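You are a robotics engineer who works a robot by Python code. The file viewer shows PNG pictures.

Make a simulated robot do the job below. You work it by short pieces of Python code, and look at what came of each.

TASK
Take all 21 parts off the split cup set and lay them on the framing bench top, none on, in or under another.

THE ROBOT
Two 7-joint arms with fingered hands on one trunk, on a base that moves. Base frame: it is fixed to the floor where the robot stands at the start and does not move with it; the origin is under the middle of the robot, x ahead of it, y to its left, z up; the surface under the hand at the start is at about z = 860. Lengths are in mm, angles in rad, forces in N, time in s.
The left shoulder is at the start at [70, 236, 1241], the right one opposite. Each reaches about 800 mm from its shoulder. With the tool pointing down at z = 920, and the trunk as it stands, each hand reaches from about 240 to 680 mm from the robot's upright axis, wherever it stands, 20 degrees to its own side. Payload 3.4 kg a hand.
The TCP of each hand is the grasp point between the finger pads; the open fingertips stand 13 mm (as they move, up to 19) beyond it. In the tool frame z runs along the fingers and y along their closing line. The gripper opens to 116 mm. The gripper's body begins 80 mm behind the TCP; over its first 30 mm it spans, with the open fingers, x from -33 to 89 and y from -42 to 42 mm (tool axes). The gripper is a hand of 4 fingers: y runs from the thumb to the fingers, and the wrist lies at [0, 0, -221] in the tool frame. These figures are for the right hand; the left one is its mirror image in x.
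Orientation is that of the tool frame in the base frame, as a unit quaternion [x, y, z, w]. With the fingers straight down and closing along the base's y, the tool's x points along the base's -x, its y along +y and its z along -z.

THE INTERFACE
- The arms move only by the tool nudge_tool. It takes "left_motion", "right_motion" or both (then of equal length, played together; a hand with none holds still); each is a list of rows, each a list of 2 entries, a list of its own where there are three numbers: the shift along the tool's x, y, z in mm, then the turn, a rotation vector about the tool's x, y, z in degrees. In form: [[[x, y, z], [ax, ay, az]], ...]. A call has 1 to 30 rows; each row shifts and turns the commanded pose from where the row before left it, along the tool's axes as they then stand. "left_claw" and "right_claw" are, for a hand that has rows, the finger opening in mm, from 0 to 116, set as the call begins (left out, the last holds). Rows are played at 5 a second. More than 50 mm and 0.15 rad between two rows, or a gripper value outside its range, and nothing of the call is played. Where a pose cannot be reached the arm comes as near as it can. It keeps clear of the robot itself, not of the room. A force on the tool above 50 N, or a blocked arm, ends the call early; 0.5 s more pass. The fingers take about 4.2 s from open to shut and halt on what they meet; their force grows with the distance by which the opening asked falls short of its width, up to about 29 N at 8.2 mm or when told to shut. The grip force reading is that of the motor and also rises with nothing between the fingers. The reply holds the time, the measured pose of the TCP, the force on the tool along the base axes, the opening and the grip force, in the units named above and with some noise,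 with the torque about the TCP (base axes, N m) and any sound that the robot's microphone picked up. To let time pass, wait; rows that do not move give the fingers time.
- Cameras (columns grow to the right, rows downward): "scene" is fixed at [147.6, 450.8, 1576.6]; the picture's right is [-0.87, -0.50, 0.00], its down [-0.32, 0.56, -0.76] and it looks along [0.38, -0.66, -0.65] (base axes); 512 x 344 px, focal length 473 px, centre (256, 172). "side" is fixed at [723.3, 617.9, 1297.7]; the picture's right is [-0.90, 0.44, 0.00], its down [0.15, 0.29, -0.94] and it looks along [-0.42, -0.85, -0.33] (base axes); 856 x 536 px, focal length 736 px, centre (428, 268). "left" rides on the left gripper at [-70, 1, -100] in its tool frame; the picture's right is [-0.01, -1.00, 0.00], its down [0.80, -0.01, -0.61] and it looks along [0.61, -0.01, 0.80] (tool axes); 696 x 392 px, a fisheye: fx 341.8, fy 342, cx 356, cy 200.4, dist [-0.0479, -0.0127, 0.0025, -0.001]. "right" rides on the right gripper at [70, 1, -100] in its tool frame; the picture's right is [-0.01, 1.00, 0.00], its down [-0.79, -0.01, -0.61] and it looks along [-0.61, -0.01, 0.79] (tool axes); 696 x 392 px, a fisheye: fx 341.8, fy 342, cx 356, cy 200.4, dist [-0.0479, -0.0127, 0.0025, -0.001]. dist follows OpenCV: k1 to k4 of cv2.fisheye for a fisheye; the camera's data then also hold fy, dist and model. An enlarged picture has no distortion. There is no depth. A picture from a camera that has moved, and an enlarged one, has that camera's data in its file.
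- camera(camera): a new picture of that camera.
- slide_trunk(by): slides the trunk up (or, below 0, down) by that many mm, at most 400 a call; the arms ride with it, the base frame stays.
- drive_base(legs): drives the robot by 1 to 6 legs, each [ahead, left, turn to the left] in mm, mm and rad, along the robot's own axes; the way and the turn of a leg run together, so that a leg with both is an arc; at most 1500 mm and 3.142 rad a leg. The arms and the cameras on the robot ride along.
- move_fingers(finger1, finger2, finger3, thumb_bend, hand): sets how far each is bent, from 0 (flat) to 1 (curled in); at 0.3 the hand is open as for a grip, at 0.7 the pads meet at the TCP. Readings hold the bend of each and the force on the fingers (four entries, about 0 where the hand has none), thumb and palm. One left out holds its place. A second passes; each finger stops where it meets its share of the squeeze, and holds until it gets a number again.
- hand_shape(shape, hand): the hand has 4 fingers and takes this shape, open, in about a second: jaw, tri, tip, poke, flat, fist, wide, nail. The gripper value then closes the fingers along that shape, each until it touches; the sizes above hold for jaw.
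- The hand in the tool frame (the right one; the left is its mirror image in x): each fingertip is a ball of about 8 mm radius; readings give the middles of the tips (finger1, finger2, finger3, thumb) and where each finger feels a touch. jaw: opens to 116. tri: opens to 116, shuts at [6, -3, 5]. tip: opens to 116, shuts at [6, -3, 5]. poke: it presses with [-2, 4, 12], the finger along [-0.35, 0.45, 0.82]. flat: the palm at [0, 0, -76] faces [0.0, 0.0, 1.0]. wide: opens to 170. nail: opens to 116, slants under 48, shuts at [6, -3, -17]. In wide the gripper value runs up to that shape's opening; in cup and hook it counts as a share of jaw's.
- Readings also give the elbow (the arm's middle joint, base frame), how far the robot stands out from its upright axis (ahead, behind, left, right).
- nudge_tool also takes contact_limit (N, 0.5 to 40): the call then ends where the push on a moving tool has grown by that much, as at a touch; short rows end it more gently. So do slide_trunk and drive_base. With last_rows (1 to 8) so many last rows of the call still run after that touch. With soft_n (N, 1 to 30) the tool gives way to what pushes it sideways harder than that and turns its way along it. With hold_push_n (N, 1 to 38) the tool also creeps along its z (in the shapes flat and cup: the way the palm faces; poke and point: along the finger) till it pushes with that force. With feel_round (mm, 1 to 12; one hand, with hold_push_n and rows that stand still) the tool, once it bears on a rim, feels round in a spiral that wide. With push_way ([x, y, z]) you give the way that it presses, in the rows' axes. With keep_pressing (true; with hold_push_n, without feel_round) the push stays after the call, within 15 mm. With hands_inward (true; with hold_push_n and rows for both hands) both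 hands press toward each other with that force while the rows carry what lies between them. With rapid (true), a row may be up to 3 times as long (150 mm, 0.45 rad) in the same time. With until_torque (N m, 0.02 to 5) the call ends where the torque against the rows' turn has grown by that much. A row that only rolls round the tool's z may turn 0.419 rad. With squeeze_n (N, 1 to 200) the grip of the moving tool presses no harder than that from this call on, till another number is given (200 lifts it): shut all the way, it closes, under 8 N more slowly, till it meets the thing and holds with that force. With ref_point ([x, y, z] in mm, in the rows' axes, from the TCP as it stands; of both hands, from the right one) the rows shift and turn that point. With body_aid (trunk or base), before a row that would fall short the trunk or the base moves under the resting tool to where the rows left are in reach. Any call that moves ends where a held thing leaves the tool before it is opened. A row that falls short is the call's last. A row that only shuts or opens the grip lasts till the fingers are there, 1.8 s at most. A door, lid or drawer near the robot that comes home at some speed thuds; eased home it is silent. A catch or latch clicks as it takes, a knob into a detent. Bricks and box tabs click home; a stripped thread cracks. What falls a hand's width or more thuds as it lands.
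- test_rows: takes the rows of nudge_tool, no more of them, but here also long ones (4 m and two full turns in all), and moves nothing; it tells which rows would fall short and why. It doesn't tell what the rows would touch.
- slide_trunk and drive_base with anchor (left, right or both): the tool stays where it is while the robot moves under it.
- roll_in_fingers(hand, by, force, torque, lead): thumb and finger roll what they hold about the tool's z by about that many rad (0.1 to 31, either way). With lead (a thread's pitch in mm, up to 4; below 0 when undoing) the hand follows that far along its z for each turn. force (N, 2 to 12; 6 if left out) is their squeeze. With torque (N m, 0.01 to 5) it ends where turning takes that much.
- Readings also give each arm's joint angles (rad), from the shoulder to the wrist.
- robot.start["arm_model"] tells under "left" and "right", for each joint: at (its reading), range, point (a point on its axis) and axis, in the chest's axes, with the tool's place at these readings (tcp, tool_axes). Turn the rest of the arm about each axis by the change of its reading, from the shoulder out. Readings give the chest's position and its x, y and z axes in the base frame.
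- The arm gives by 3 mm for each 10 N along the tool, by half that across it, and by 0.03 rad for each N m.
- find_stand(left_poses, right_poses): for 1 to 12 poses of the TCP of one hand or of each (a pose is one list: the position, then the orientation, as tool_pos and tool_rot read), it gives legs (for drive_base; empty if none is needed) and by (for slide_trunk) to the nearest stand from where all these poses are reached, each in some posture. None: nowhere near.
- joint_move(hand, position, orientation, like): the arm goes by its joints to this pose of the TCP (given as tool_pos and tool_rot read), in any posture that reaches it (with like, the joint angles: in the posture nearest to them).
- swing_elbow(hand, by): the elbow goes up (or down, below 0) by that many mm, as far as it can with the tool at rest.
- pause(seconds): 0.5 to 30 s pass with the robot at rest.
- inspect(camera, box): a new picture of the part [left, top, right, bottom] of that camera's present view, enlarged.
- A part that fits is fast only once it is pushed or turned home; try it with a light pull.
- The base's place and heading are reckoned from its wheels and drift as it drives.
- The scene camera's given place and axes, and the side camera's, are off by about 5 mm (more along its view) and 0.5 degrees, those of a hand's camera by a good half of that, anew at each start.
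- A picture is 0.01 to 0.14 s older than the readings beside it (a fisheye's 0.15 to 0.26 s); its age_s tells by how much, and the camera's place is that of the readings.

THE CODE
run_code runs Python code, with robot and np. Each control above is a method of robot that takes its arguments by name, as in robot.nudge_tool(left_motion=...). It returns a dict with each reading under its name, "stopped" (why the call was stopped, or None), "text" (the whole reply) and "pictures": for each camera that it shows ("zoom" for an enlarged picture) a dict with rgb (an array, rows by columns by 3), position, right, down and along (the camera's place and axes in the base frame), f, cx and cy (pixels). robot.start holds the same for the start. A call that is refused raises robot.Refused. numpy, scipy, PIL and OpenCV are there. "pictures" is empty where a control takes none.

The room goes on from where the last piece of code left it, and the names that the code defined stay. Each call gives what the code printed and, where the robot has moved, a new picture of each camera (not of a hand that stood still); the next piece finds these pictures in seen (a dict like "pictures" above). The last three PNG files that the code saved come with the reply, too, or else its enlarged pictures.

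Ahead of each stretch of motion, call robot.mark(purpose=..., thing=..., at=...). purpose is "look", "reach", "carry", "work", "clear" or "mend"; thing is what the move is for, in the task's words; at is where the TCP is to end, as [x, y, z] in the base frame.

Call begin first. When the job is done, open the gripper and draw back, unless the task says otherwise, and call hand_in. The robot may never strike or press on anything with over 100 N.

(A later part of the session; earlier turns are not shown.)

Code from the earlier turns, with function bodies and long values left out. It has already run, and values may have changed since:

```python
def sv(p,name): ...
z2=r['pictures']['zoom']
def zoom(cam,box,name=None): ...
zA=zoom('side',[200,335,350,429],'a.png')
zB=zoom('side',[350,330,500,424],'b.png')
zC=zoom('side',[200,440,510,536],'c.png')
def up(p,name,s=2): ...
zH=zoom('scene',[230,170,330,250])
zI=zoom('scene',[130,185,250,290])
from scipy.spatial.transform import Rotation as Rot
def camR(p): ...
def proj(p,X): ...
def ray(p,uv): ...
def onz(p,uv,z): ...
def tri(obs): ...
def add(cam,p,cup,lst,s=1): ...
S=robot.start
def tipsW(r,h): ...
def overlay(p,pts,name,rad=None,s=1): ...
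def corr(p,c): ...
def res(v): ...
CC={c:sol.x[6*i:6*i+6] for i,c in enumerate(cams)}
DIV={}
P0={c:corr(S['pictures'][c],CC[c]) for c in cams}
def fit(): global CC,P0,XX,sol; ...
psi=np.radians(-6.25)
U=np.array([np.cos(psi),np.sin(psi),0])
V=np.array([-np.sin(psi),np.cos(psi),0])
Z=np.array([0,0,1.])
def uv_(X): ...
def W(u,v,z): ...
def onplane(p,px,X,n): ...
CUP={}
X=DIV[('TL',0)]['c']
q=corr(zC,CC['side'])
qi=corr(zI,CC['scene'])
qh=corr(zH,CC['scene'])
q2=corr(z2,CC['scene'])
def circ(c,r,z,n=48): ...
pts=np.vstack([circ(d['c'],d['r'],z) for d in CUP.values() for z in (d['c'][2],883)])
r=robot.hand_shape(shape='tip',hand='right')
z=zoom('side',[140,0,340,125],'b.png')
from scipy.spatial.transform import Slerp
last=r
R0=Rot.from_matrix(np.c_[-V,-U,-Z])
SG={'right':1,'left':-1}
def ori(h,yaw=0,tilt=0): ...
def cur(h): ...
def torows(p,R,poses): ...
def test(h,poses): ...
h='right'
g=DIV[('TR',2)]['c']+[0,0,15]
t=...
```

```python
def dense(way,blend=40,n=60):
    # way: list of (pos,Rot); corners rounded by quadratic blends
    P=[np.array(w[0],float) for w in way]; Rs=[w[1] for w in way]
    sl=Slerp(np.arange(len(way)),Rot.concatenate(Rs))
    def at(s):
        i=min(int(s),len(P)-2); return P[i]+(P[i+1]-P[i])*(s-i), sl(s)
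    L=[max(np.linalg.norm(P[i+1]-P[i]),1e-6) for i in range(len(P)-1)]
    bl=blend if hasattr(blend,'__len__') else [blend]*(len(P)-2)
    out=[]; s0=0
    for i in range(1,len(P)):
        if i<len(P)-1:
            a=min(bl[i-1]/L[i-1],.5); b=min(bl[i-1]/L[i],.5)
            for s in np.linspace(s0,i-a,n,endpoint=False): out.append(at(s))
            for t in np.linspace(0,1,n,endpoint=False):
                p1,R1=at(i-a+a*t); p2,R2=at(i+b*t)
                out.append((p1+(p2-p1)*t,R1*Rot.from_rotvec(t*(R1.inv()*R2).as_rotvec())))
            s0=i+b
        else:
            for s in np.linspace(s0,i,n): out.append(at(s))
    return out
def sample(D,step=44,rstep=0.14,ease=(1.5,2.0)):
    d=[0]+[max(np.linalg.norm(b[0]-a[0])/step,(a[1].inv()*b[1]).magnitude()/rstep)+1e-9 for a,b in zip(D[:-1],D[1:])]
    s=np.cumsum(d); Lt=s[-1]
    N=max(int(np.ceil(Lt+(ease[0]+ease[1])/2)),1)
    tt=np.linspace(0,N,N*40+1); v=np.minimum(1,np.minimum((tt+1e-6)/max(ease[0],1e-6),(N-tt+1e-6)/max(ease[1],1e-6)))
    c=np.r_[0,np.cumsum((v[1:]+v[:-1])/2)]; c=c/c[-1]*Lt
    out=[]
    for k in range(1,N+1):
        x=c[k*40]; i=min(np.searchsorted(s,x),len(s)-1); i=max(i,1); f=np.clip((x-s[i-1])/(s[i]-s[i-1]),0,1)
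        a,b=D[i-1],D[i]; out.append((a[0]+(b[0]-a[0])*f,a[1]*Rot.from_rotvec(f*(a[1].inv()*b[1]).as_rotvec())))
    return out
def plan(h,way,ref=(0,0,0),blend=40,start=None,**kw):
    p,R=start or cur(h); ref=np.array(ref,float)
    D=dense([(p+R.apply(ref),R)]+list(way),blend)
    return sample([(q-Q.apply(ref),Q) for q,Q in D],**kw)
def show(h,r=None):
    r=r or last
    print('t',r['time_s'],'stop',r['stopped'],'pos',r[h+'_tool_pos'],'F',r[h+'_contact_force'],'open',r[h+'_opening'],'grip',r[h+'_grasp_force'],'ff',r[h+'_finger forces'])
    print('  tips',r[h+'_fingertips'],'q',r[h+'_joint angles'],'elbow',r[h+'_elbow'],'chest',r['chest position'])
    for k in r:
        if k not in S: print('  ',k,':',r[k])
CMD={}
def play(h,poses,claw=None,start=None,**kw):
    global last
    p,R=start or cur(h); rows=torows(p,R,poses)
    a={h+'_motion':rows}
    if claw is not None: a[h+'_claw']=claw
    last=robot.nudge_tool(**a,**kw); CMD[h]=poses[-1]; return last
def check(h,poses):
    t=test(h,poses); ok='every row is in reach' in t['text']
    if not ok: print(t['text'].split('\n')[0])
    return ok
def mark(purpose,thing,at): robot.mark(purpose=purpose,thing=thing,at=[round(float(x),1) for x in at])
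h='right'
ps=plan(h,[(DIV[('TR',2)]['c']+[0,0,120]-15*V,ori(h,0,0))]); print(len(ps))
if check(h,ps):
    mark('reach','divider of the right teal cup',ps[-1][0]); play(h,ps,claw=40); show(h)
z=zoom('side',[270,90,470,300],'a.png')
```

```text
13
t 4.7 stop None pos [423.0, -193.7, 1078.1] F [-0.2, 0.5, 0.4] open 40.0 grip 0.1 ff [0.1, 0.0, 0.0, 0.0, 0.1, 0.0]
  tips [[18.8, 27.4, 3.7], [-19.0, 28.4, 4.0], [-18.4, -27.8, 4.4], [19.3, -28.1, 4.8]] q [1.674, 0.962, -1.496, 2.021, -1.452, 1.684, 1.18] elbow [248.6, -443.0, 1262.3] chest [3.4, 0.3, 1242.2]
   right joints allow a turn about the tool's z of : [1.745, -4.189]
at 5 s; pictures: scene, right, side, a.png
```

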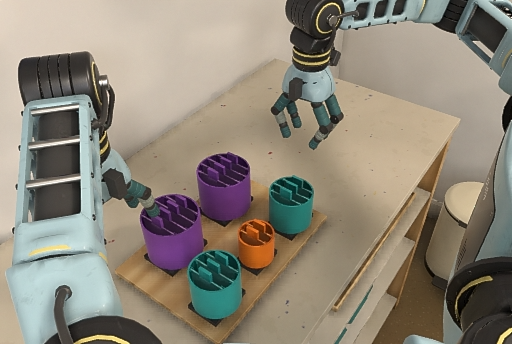

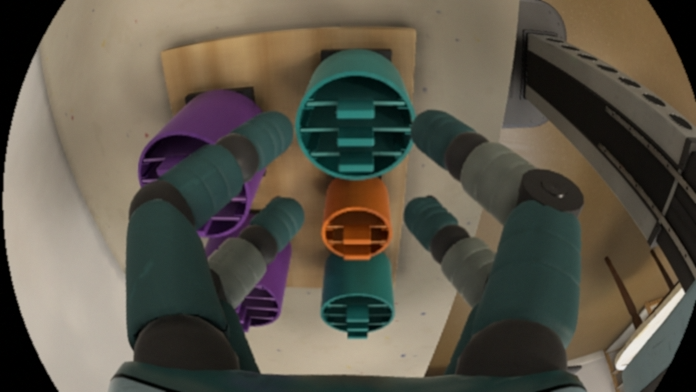

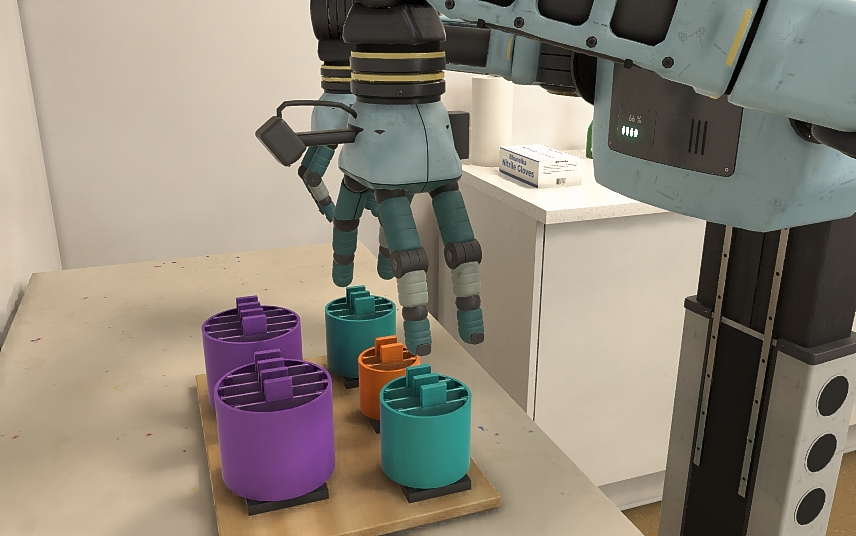

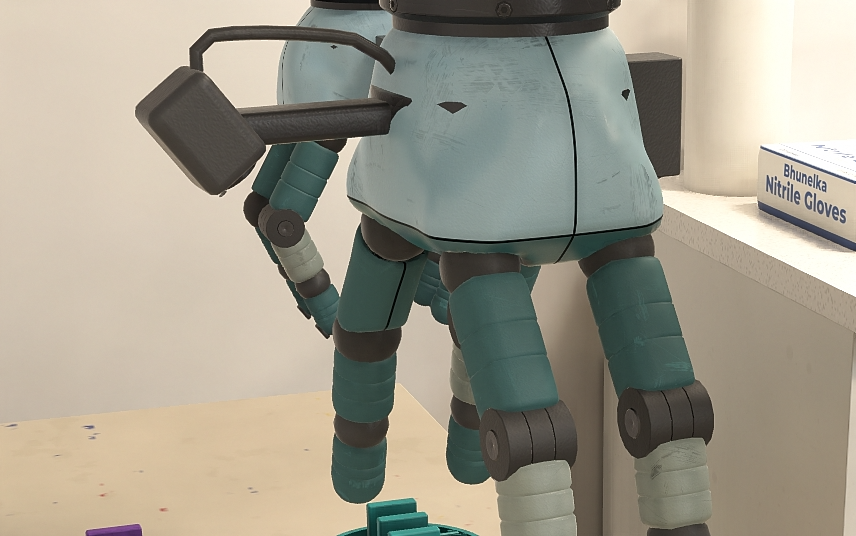

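```python
def relcam(p,r,h):
    P=np.array(r[h+'_tool_pos']);R=Rot.from_quat(r[h+'_tool_rot'])
    return R.inv().apply(p['position']-P), (R.inv().as_matrix()@camR(p).T)
np.set_printoptions(precision=3)
for p_,r_ in ((S['pictures']['right'],S),(seen['right'],last)): print(*relcam(p_,r_,'right'))
print(*relcam(S['pictures']['left'],S,'left'))
np.set_printoptions(precision=2)
print(last['pictures'].keys(), (ori('right').inv()*cur('right')[1]).as_rotvec(degrees=True))
MOUNT={h:relcam(P0[h],S,h) for h in('left','right')}
def hc(p,h,r=None):
    r=r or last; P=np.array(r[h+'_tool_pos']);R=Rot.from_quat(r[h+'_tool_rot']); q=dict(p)
    q['position']=P+R.apply(MOUNT[h][0]); M=R.as_matrix()@MOUNT[h][1]
    q['right'],q['down'],q['along']=M.T; return q
def divpts(k):
    d=DIV[k]; c=d['c']
    return np.array([c+U*d['w']/2,c-U*d['w']/2]+[c+a*12*U+b*3*V+21*Z for a in(-1,1) for b in(-1,1)])
ALL=np.vstack([divpts(k) for k in DIV])
z=zoom('right',[290,60,420,190]); zr1=z; r1=last; overlay(hc(z,'right'),ALL,'a.png',None,1.5)
z=zoom('right',[230,90,490,270]); overlay(hc(z,'right'),np.vstack([ALL,tipsW(last,'right')]),'b.png',None,1.5)
z=zoom('scene',[260,90,360,160]); overlay(corr(z,CC['scene']),tipsW(last,'right'),'c.png',8,2)
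```

```text
[  71.2     -2.3   -100.058] [[-0.009 -0.795 -0.607]
 [ 1.    -0.007 -0.006]
 [-0.    -0.607  0.795]]
[  70.846    2.26  -100.709] [[-0.01  -0.795 -0.607]
 [ 1.    -0.006 -0.007]
 [ 0.002 -0.607  0.795]]
[-69.5    -0.897 -98.398] [[-0.01   0.794  0.608]
 [-1.    -0.009 -0.005]
 [ 0.001 -0.608  0.794]]
dict_keys([]) [ 0.08 -0.09  0.07]
at 5 s; pictures: a.png, b.png, c.png
```

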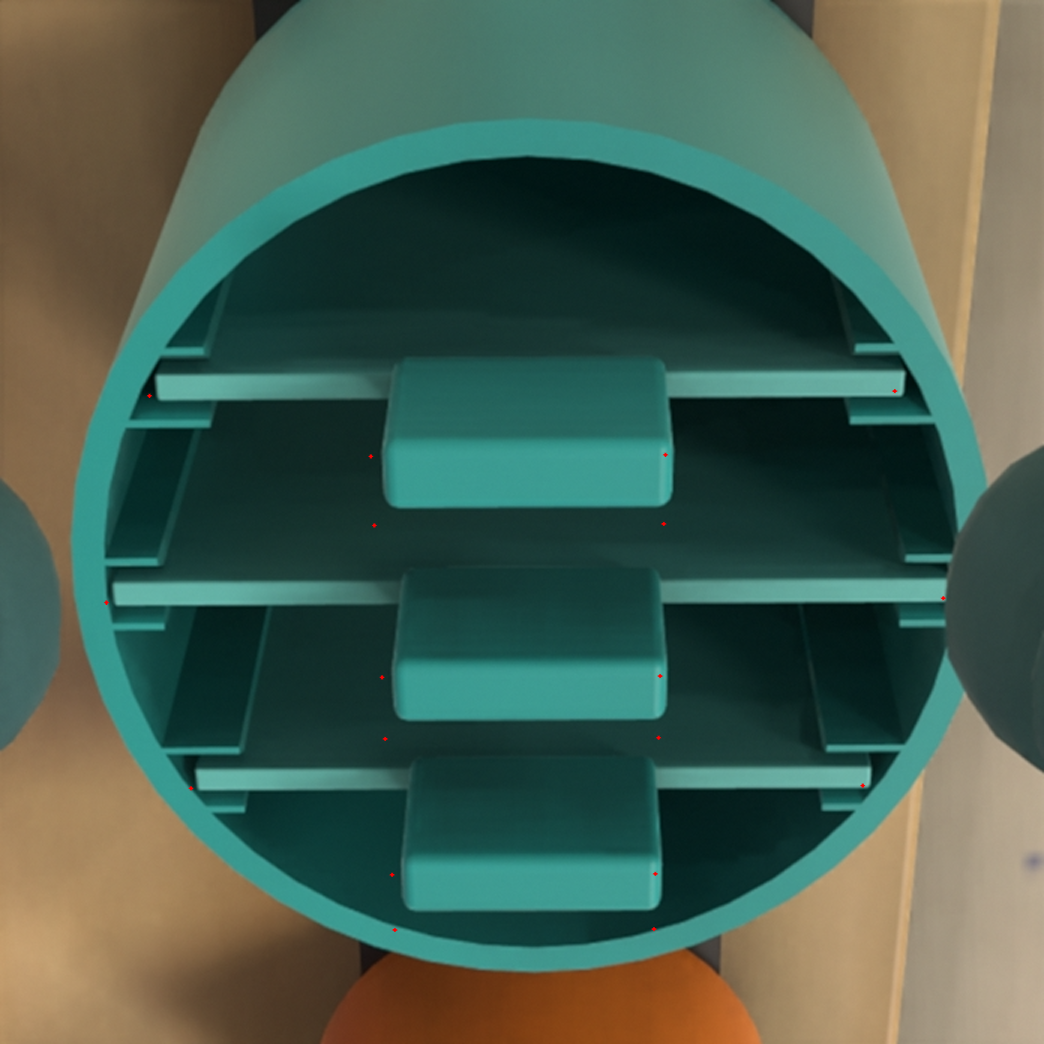

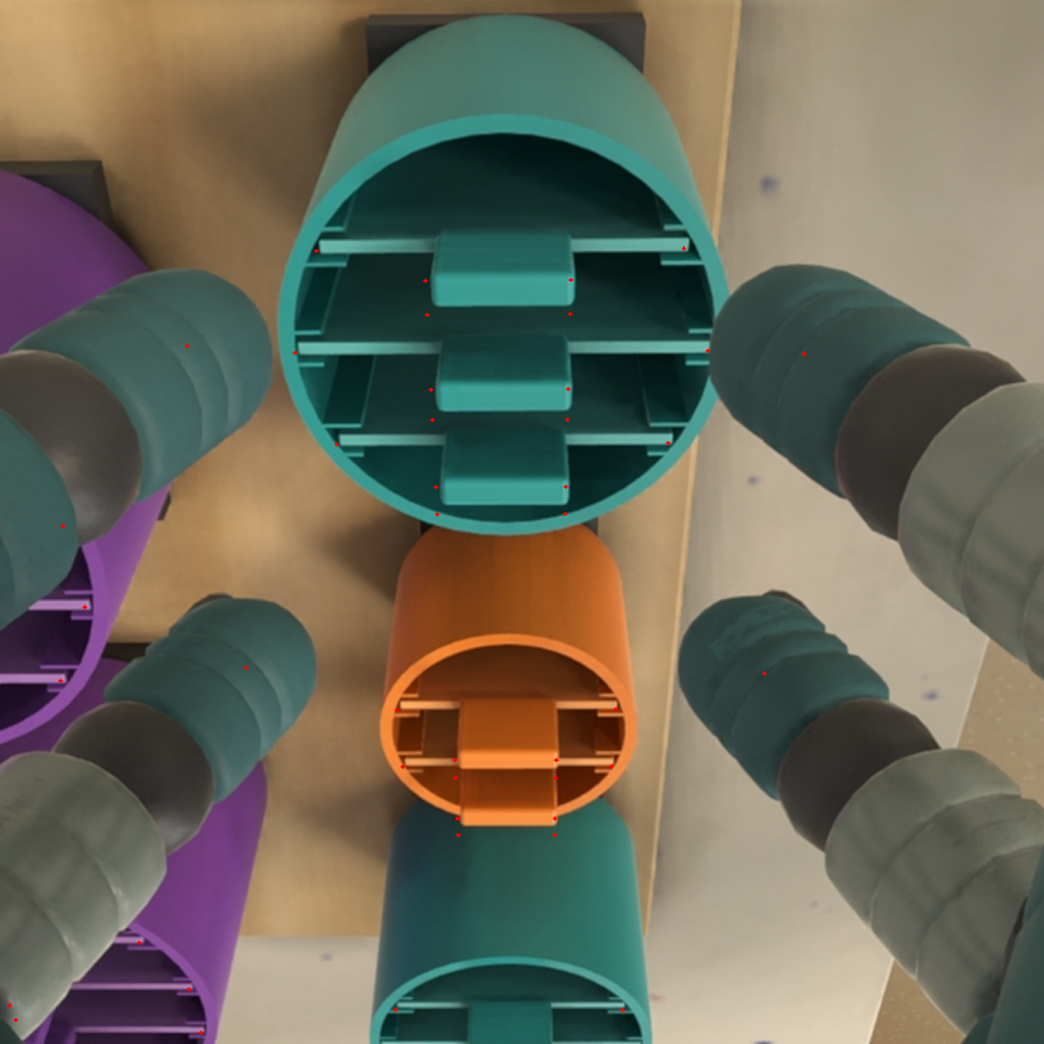

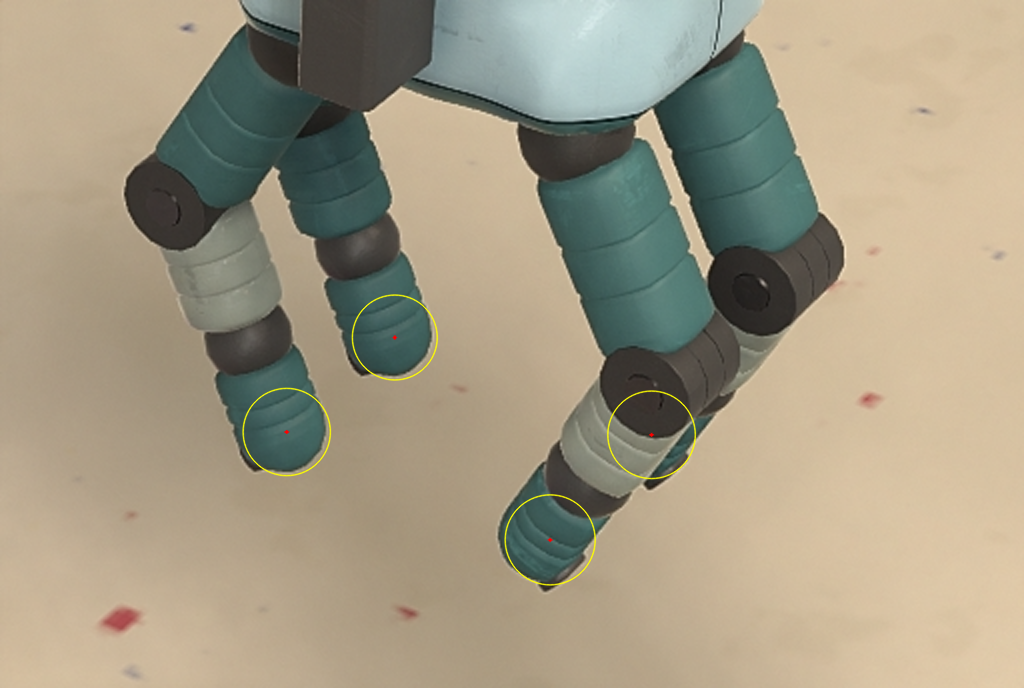

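```python
PIN={'right':np.array([19,0,4.5]),'left':np.array([-19,0,4.5])}
def tcp(h,q,R): return (q-R.apply(PIN[h]),R)
for h in ('right','left'):
  g=DIV[('TR',0) if h=='right' else ('TL',2)]['c']+[0,0,13]
  for yaw,tilt in [(0,-30),(-45,-30),(-90,-30)]:
    print(h,yaw,tilt)
    for v_ in (250,330,410,490,570):
        s=''
        for u_ in (340,420,500,560,620,680,740):
            vv=-SG[h]*v_
            t=test(h,[tcp(h,g+[0,0,100],ori(h)),tcp(h,W(u_,vv,960),ori(h,yaw,tilt)),tcp(h,W(u_,vv,872),ori(h,yaw,tilt))])
            tx=t['text']; s+=' ok ' if 'every row is in reach' in tx else (' st ' if 'stretched' in tx else ' j'+tx.split('joint ')[1][0]+' ' if 'joint ' in tx else ' ?? ')
        print('  ',v_,s)
```

```text
right 0 -30
   250  ok  ok  ok  ok  ok  st  st 
   330  ok  ok  ok  ok  st  st  st 
   410  ok  ok  ok  ok  st  st  st 
   490  ok  ok  ok  st  st  st  st 
   570  ok  ok  st  st  st  st  st 
right -45 -30
   250  j4  ok  ok  ok  ok  ok  st 
   330  ok  ok  ok  ok  ok  ok  st 
   410  ok  ok  ok  ok  ok  st  st 
   490  ok  ok  ok  ok  st  st  st 
   570  ok  ok  ok  st  st  st  st 
right -90 -30
   250  j4  ok  ok  ok  ok  ok  ok 
   330  j4  ok  ok  ok  ok  ok  ok 
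   410  j4  ok  ok  ok  ok  ok  st 
   490  ok  ok  ok  ok  ok  ok  st 
   570  ok  ok  ok  ok  ok  st  st 
left 0 -30
   250  ok  ok  ok  ok  st  st  st 
   330  ok  ok  ok  ok  st  st  st 
   410  ok  ok  ok  st  st  st  st 
   490  ok  ok  st  st  st  st  st 
   570  ok  st  st  st  st  st  st 
left -45 -30
   250  ok  ok  ok  ok  ok  st  st 
   330  ok  ok  ok  ok  ok  st  st 
   410  ok  ok  ok  ok  ok  st  st 
   490  ok  ok  ok  ok  st  st  st 
   570  ok  ok  ok  st  st  st  st 
left -90 -30
   250  j4  ok  ok  ok  ok  ok  st 
   330  j4  ok  ok  ok  ok  ok  st 
   410  ok  ok  ok  ok  ok  st  st 
   490  ok  ok  ok  ok  ok  st  st 
   570  ok  ok  ok  ok  st  st  st
at 5 s; pictures: scene, side
```

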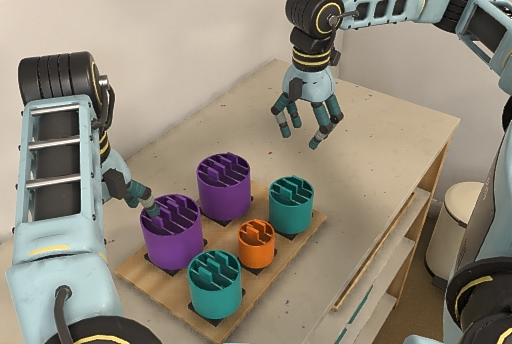

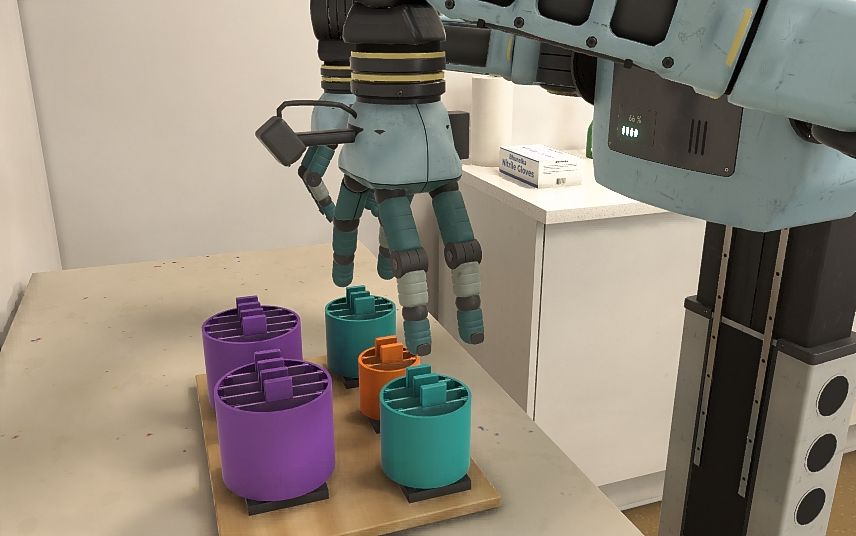

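```python
OFF={'right':-0.8*U-0.7*V,'left':np.zeros(3)}
NAME=dict(TR='right teal cup',TL='left teal cup',PR='right purple cup',PL='left purple cup',O='orange cup')
def pinch(h):
    p,R=cur(h); return p+R.apply(PIN[h])
def gpt(h,k): return DIV[k]['c']+OFF[h]+13*Z
def look(h,k=None,name='a.png'):
    z=zoom(h,[236,60,476,230]); pts=tipsW(last,h)
    if k: pts=np.vstack([pts,divpts(k)])
    overlay(hc(z,h),pts,name); return z
h='right';k=('TR',0)
g=gpt(h,k)
ps=plan(h,[(g+45*Z,ori(h)),(g+2*Z,ori(h))],ref=PIN[h],blend=20,step=25,ease=(1.5,3)); print(len(ps))
if check(h,ps):
    mark('reach','divider of the '+NAME[k[0]],ps[-1][0]); play(h,ps); show(h)
print(uv_(pinch(h)-g))
z=look(h,k)
z=zoom('scene',[245,140,335,210]); overlay(corr(z,CC['scene']),tipsW(last,'right'),'b.png',8,2)
z=zoom('side',[290,240,433,330]); overlay(corr(z,CC['side']),tipsW(last,'right'),'c.png',8)
```

```text
8
t 6.8 stop None pos [430.5, -118.7, 980.9] F [-0.4, 0.2, -0.8] open 40.1 grip 0.1 ff [0.1, 0.1, 0.1, 0.0, 0.0, 0.0]
  tips [[18.8, 27.4, 3.7], [-19.0, 28.4, 4.0], [-18.4, -27.8, 4.4], [19.3, -28.1, 4.8]] q [1.525, 0.712, -1.637, 1.925, -1.642, 1.491, 1.328] elbow [292.9, -390.9, 1227.0] chest [4.3, 0.5, 1241.0]
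   right joints allow a turn about the tool's z of : [1.571, -4.189]
[-1.47  0.98  3.07]
at 7 s; pictures: scene, right, side, a.png, b.png, c.png
```

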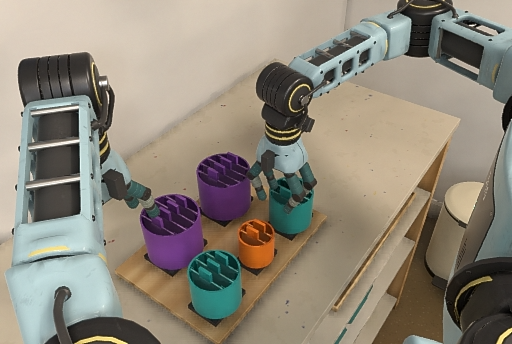

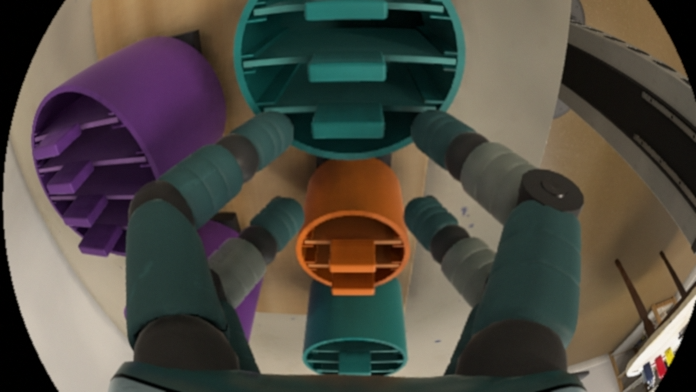

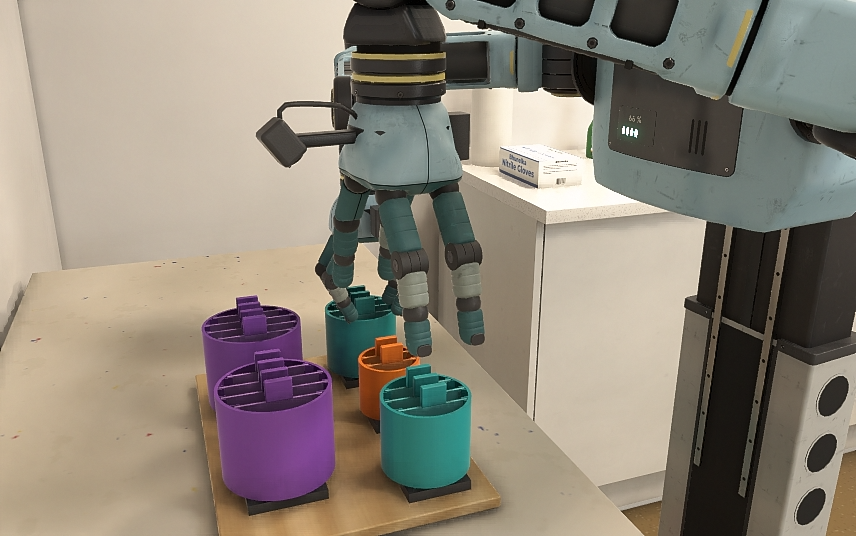

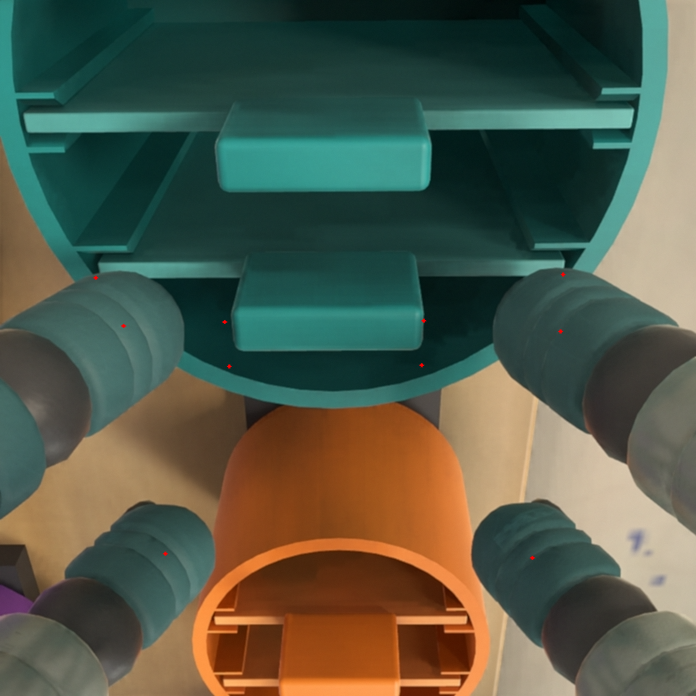

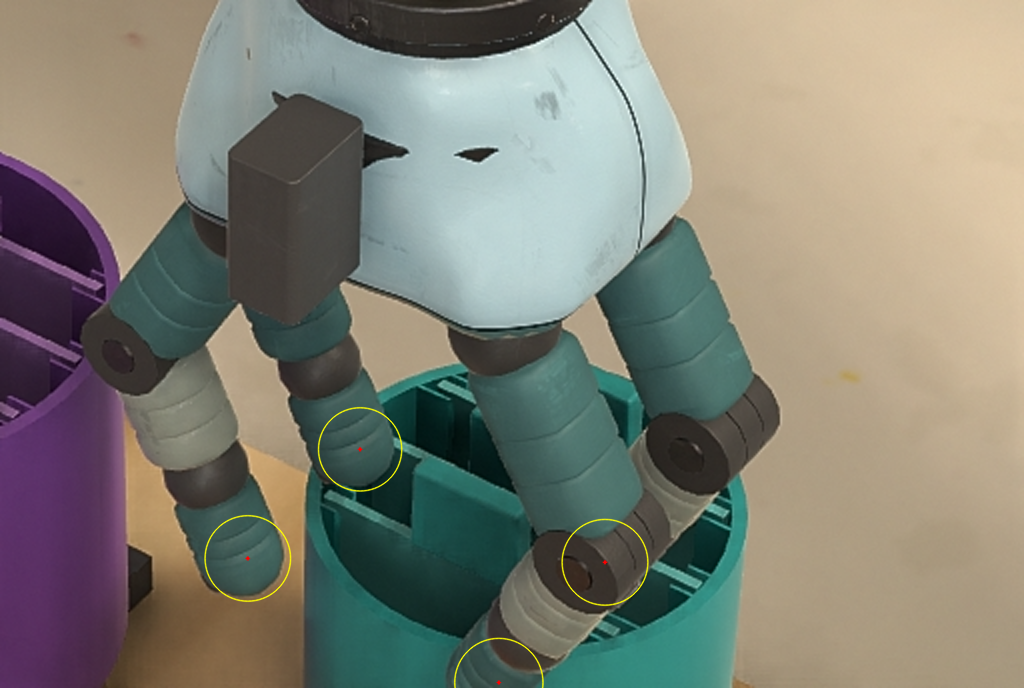

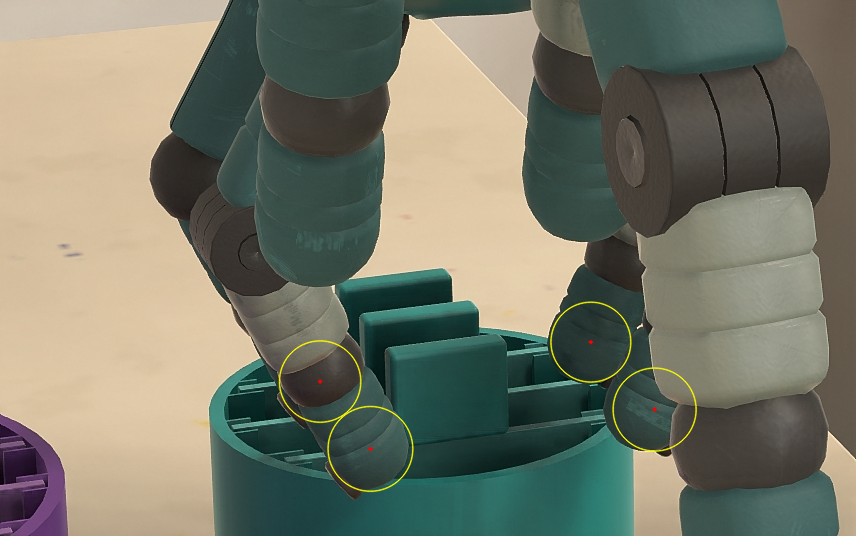

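```python
OFF['right']=-0.8*U-1.6*V
g=gpt(h,k)
ps=[tcp(h,g,ori(h))]*5
play(h,ps,claw=16); show(h); print(uv_(pinch(h)-g)); print(last['text'])
z=look(h,k)
z=zoom('side',[290,240,433,330]); overlay(corr(z,CC['side']),tipsW(last,'right'),'c.png',8)
```

```text
t 8.4 stop None pos [431.8, -122.3, 978.9] F [-0.5, 0.2, -0.5] open 21.1 grip 19.6 ff [20.3, 0.0, 0.1, 0.0, 20.0, 0.0]
  tips [[19.0, 16.9, 2.6], [-19.1, 5.4, -0.5], [-18.9, -5.5, -1.0], [19.1, -18.1, 3.1]] q [1.52, 0.719, -1.641, 1.925, -1.648, 1.485, 1.319] elbow [293.9, -396.1, 1228.8] chest [4.3, 0.4, 1241.0]
   left_mean force : [-0.06, 0.2, 0.29]
   right_mean force : [-0.07, -0.12, 0.33]
   right_touch : [[18.5, 10.8, 2.6], None, None, [19.1, -12.8, 2.5]]
   right joints allow a turn about the tool's z of : [1.571, -4.189]
[ 0.22 -1.56  1.07]
time_s: 8.4
left_tool_pos: [530.1, 184.1, 1111.5]
left_tool_rot: [0.0, 1.0, -0.001, 0.0]
left_contact_force: [-0.1, 0.3, -0.3]
left_mean force: [-0.06, 0.2, 0.29]
left_ft_torque: [0.04, -0.01, 0.02]
left_opening: 115.7
left_grasp_force: 0.1
left_shape: jaw
left_bend: [0.3, 0.3, 0.3, 0.3]
left_finger forces: [0.1, 0.1, 0.0, 0.0, 0.0, 0.0]
left_fingertips: [[-18.6, 66.0, 5.3], [19.2, 65.7, 4.9], [19.2, -65.9, 4.5], [-19.2, -66.3, 5.5]]
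left_joint angles: [1.635, 0.651, -1.377, 1.463, -1.545, 1.808, -0.752]
left_elbow: [303.7, 377.8, 1264.1]
right_tool_pos: [431.8, -122.3, 978.9]
right_tool_rot: [-0.667, 0.745, 0.001, 0.0]
right_contact_force: [-0.5, 0.2, -0.5]
right_mean force: [-0.07, -0.12, 0.33]
right_ft_torque: [0.0, 0.01, -0.01]
right_opening: 21.1
right_grasp_force: 19.6
right_shape: tip
right_bend: [0.65, 0.72, 0.72, 0.61]
right_finger forces: [20.3, 0.0, 0.1, 0.0, 20.0, 0.0]
right_fingertips: [[19.0, 16.9, 2.6], [-19.1, 5.4, -0.5], [-18.9, -5.5, -1.0], [19.1, -18.1, 3.1]]
right_touch: [[18.5, 10.8, 2.6], -, -, [19.1, -12.8, 2.5]]
right_joint angles: [1.52, 0.719, -1.641, 1.925, -1.648, 1.485, 1.319]
right_elbow: [293.9, -396.1, 1228.8]
right joints allow a turn about the tool's z of: [1.571, -4.189]
trunk travel left (down, up): [-748.0, 192.0]
robot x, y, heading: [-1.9, -0.6, -0.004]
stands out: [625.0, 263.0, 450.0, 456.0]
chest position: [4.3, 0.4, 1241.0]
chest axes: [[1.0, 0.0, -0.0031], [0.0, 1.0, -0.0001], [0.0031, 0.0001, 1.0]]
at 8 s; pictures: scene, right, side, a.png, c.png
```

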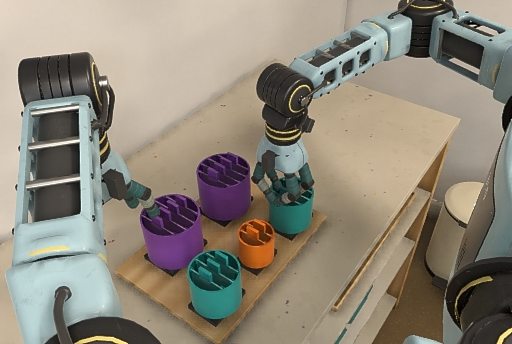

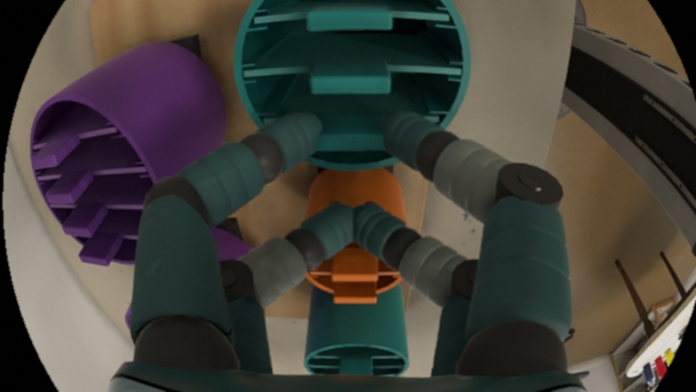

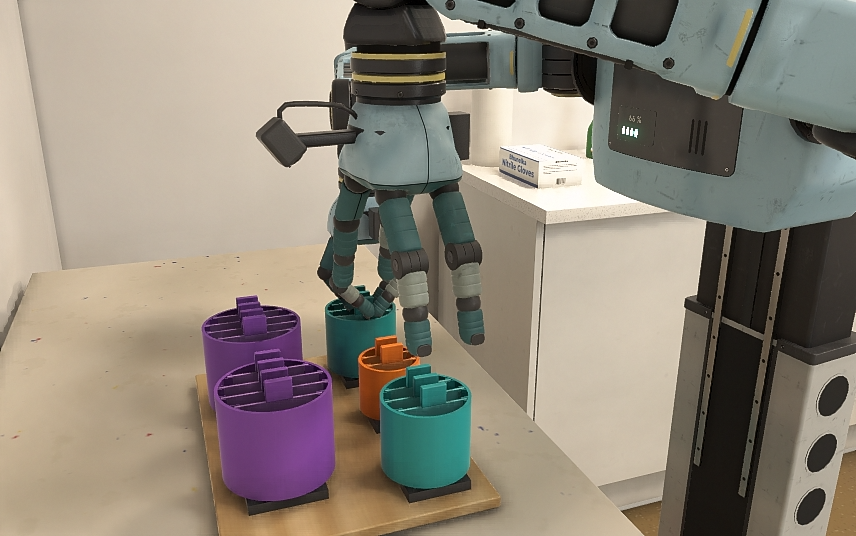

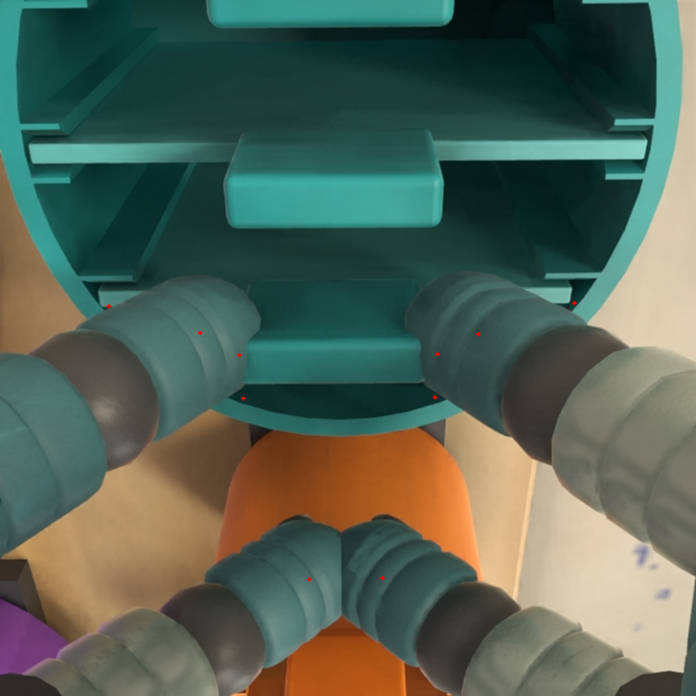

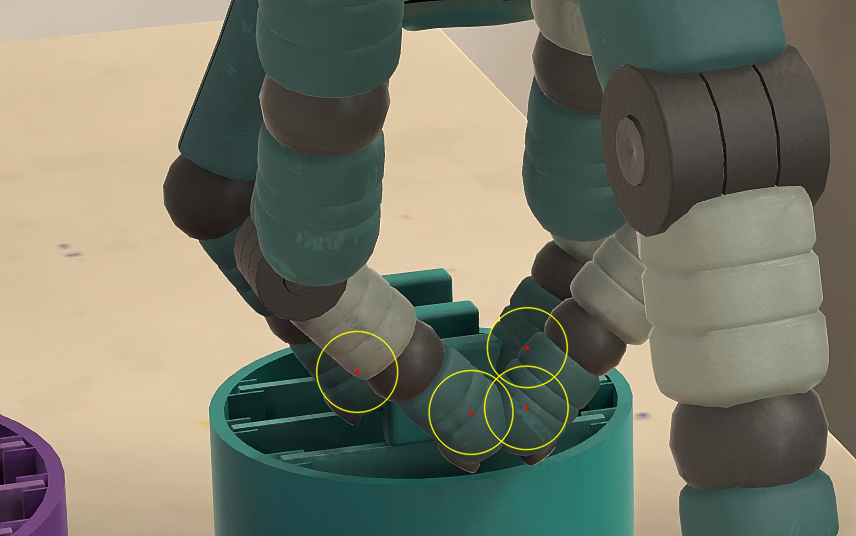

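```python
PIN={'right':np.array([19,0,2.6]),'left':np.array([-19,0,2.6])}
p,R=cur(h)
mark('work','divider of the '+NAME[k[0]],p+85*Z)
ps=[(p+dz*Z+0.5*V,R) for dz in (3,8,13,18)]
play(h,ps,contact_limit=14); show(h); print(uv_(pinch(h)-g))
z=look(h,k)
z=zoom('side',[290,240,433,400],'c.png')
```

```text
t 9.9 stop None pos [432.7, -122.4, 996.0] F [0.3, 0.7, -0.3] open 20.2 grip 14.2 ff [13.2, 0.0, 0.0, 0.0, 13.0, 0.0]
  tips [[18.5, 16.2, 4.8], [-19.0, 5.9, 1.3], [-19.1, -6.0, 0.8], [19.3, -18.5, 4.2]] q [1.546, 0.724, -1.614, 1.932, -1.614, 1.517, 1.319] elbow [291.2, -395.2, 1231.0] chest [4.3, 0.4, 1241.0]
   right_touch : [[19.1, 11.5, 4.4], None, None, [19.5, -13.4, 3.1]]
   right joints allow a turn about the tool's z of : [1.571, -4.189]
[ 1.13 -1.56 20.07]
at 10 s; pictures: scene, right, side, a.png, c.png
```

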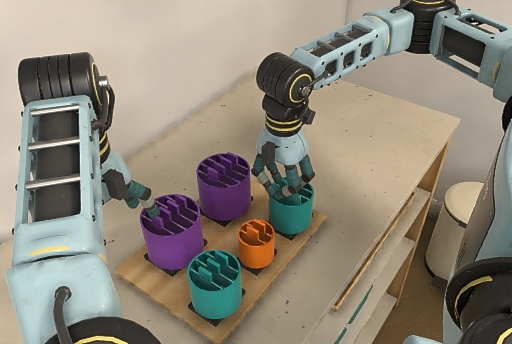

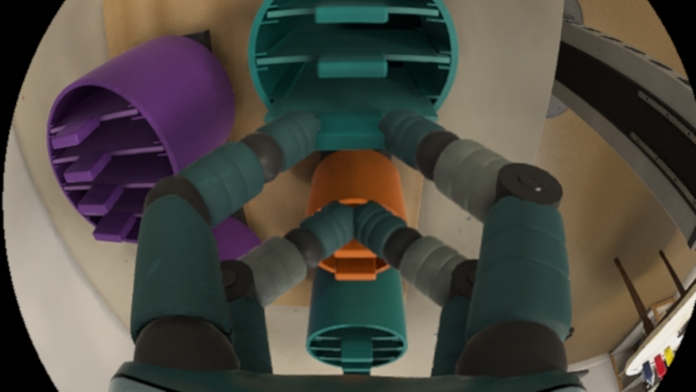

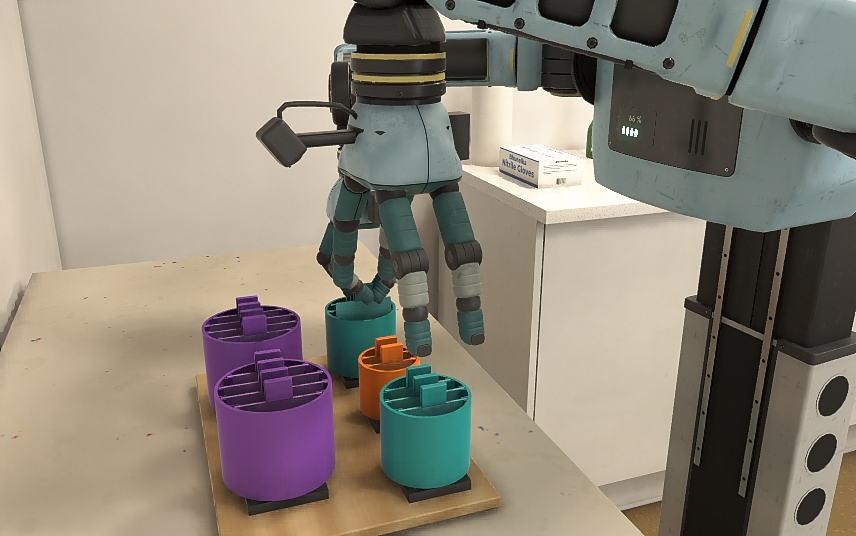

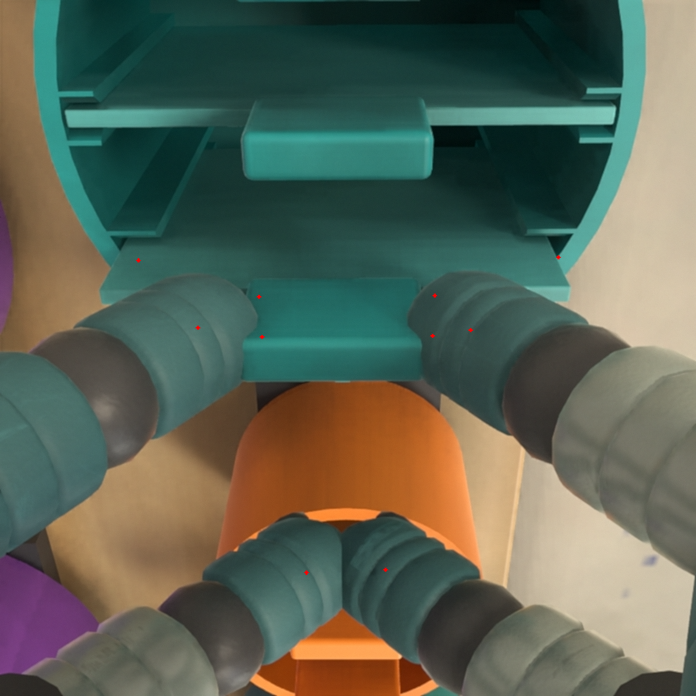

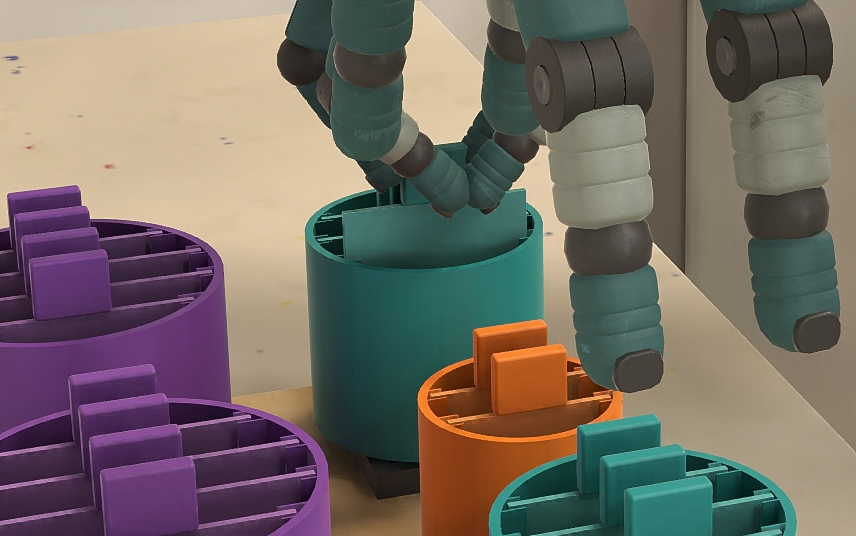

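```python
PIN={'right':np.array([19,0,3.5]),'left':np.array([-19,0,3.5])}
L=87; th=30; spot=(348,-540)
E=W(spot[0],spot[1]+L,861)
c0=E-V*L*np.sin(np.radians(th))+Z*L*np.cos(np.radians(th))
q=pinch(h)
way=[(np.r_[q[:2],1088],ori(h)),(W(420,-230,1082),ori(h,0,-10)),(c0+20*Z+12*V,ori(h,0,-th))]
ps=plan(h,way,ref=PIN[h],blend=[32,70]); print(len(ps))
if check(h,ps):
    mark('carry','divider of the '+NAME[k[0]],tcp(h,W(*spot,873),ori(h,0,-th))[0]); play(h,ps); show(h)
print(uv_(pinch(h)-way[-1][0]))
z=zoom('side',[280,180,460,330],'c.png'); zs=z
z=zoom('scene',[320,90,460,210]); up(z,'b.png'); zc=z
```

```text
14
t 14.0 stop None pos [297.4, -505.7, 969.2] F [-0.8, 0.1, 0.4] open 20.2 grip 13.4 ff [13.1, 0.1, 0.1, 0.1, 13.0, 0.0]
  tips [[18.5, 16.2, 4.8], [-19.0, 5.9, 1.3], [-19.1, -6.0, 0.8], [19.3, -18.5, 4.2]] q [1.485, 1.895, -1.747, 1.613, -1.037, 1.433, -0.291] elbow [10.3, -502.7, 1240.2] chest [2.4, -1.1, 1238.7]
   right_touch : [[19.7, 10.9, 3.8], None, None, [19.3, -12.7, 4.5]]
   right joints allow a turn about the tool's z of : [3.316, -2.793]
[ 2.87 -0.54  0.35]
at 14 s; pictures: scene, right, side, c.png, b.png
```

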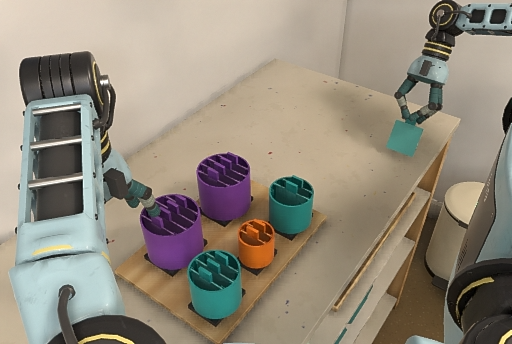

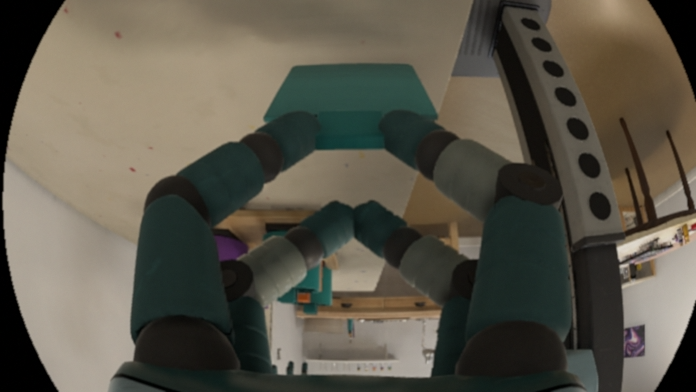

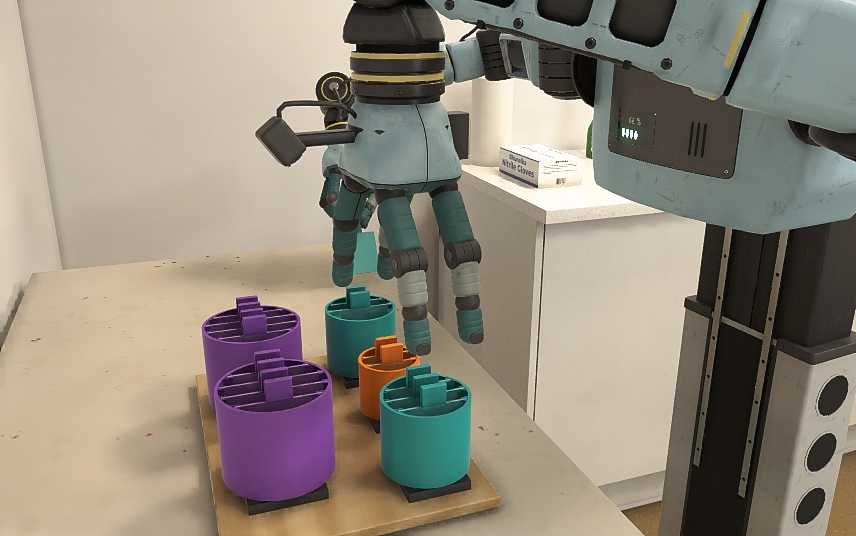

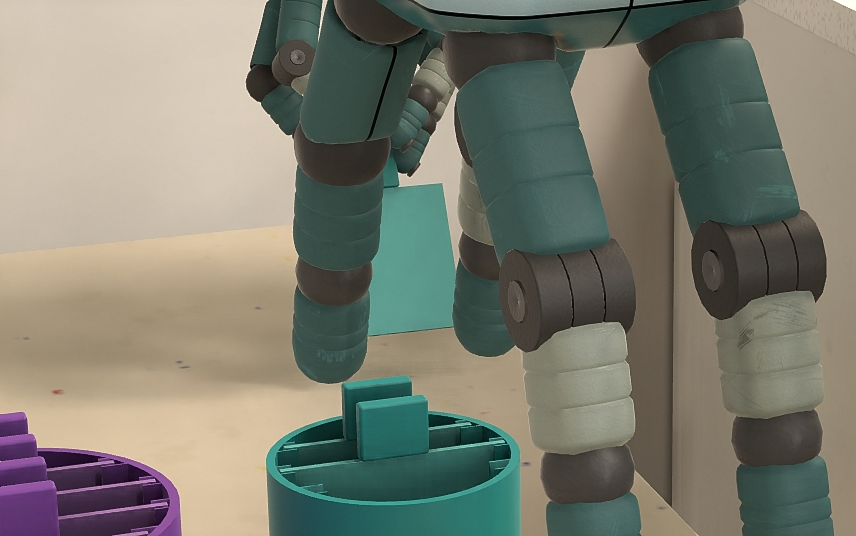

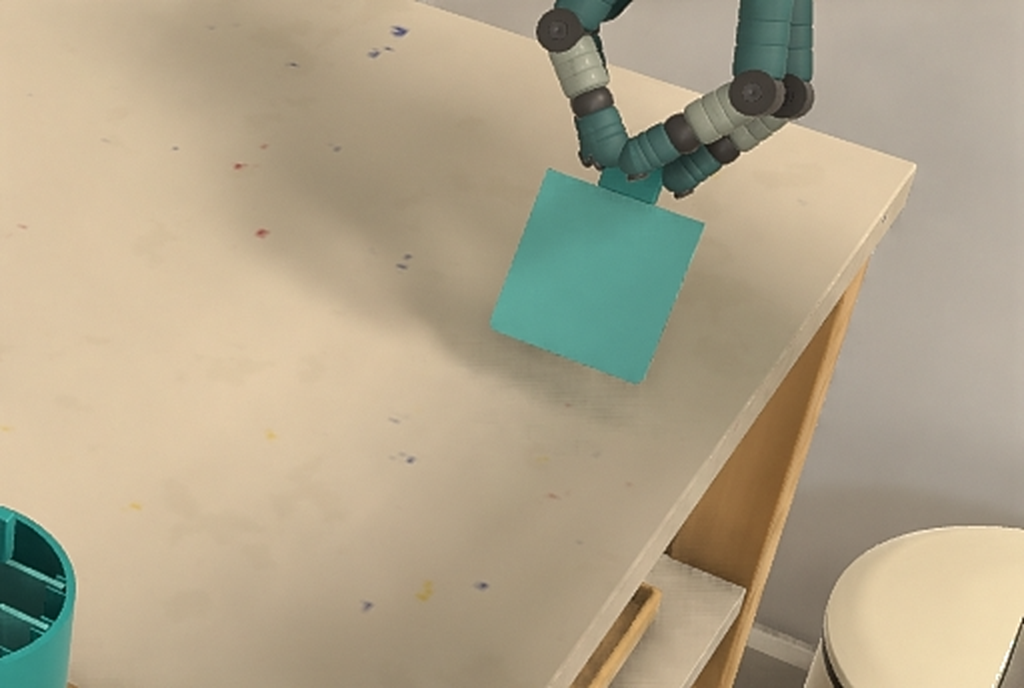

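```python
pr=hc(seen['right'],'right'); qc=corr(zc,CC['scene']); p,R=cur(h)
for a,b in [((292,66),(245,163.5)),((411,65),(320,192)),((264,117),(274,84.5)),((438,116),(352,111.5))]:
    X,e=tri([(pr,a),(qc,b)]); print(uv_(X),np.array(e),R.inv().apply(X-p))
for zz in (860,900,950): print('counter corner',onz(P0['side'],(545,212),zz),onz(P0['side'],(492,168),zz))
```

```text
[ 385.8  -445.13  883.78] [0.8 0.8] [ 21.08 -34.87  86.62]
[ 320.13 -445.17  883.29] [0.45 0.45] [20.73 30.8  86.99]
[ 385.26 -477.82  944.51] [0.13 0.13] [ 19.14 -34.38  17.68]
[ 319.65 -478.27  944.2 ] [0.22 0.22] [19.06 31.23 17.69]
counter corner [-270.88 -757.75  860.  ] [ -433.75 -1264.3    860.  ]
counter corner [-179.21 -631.33  900.  ] [ -327.12 -1091.37   900.  ]
counter corner [ -64.63 -473.32  950.  ] [-193.84 -875.2   950.  ]
at 14 s; pictures: none, as the robot has not moved
```

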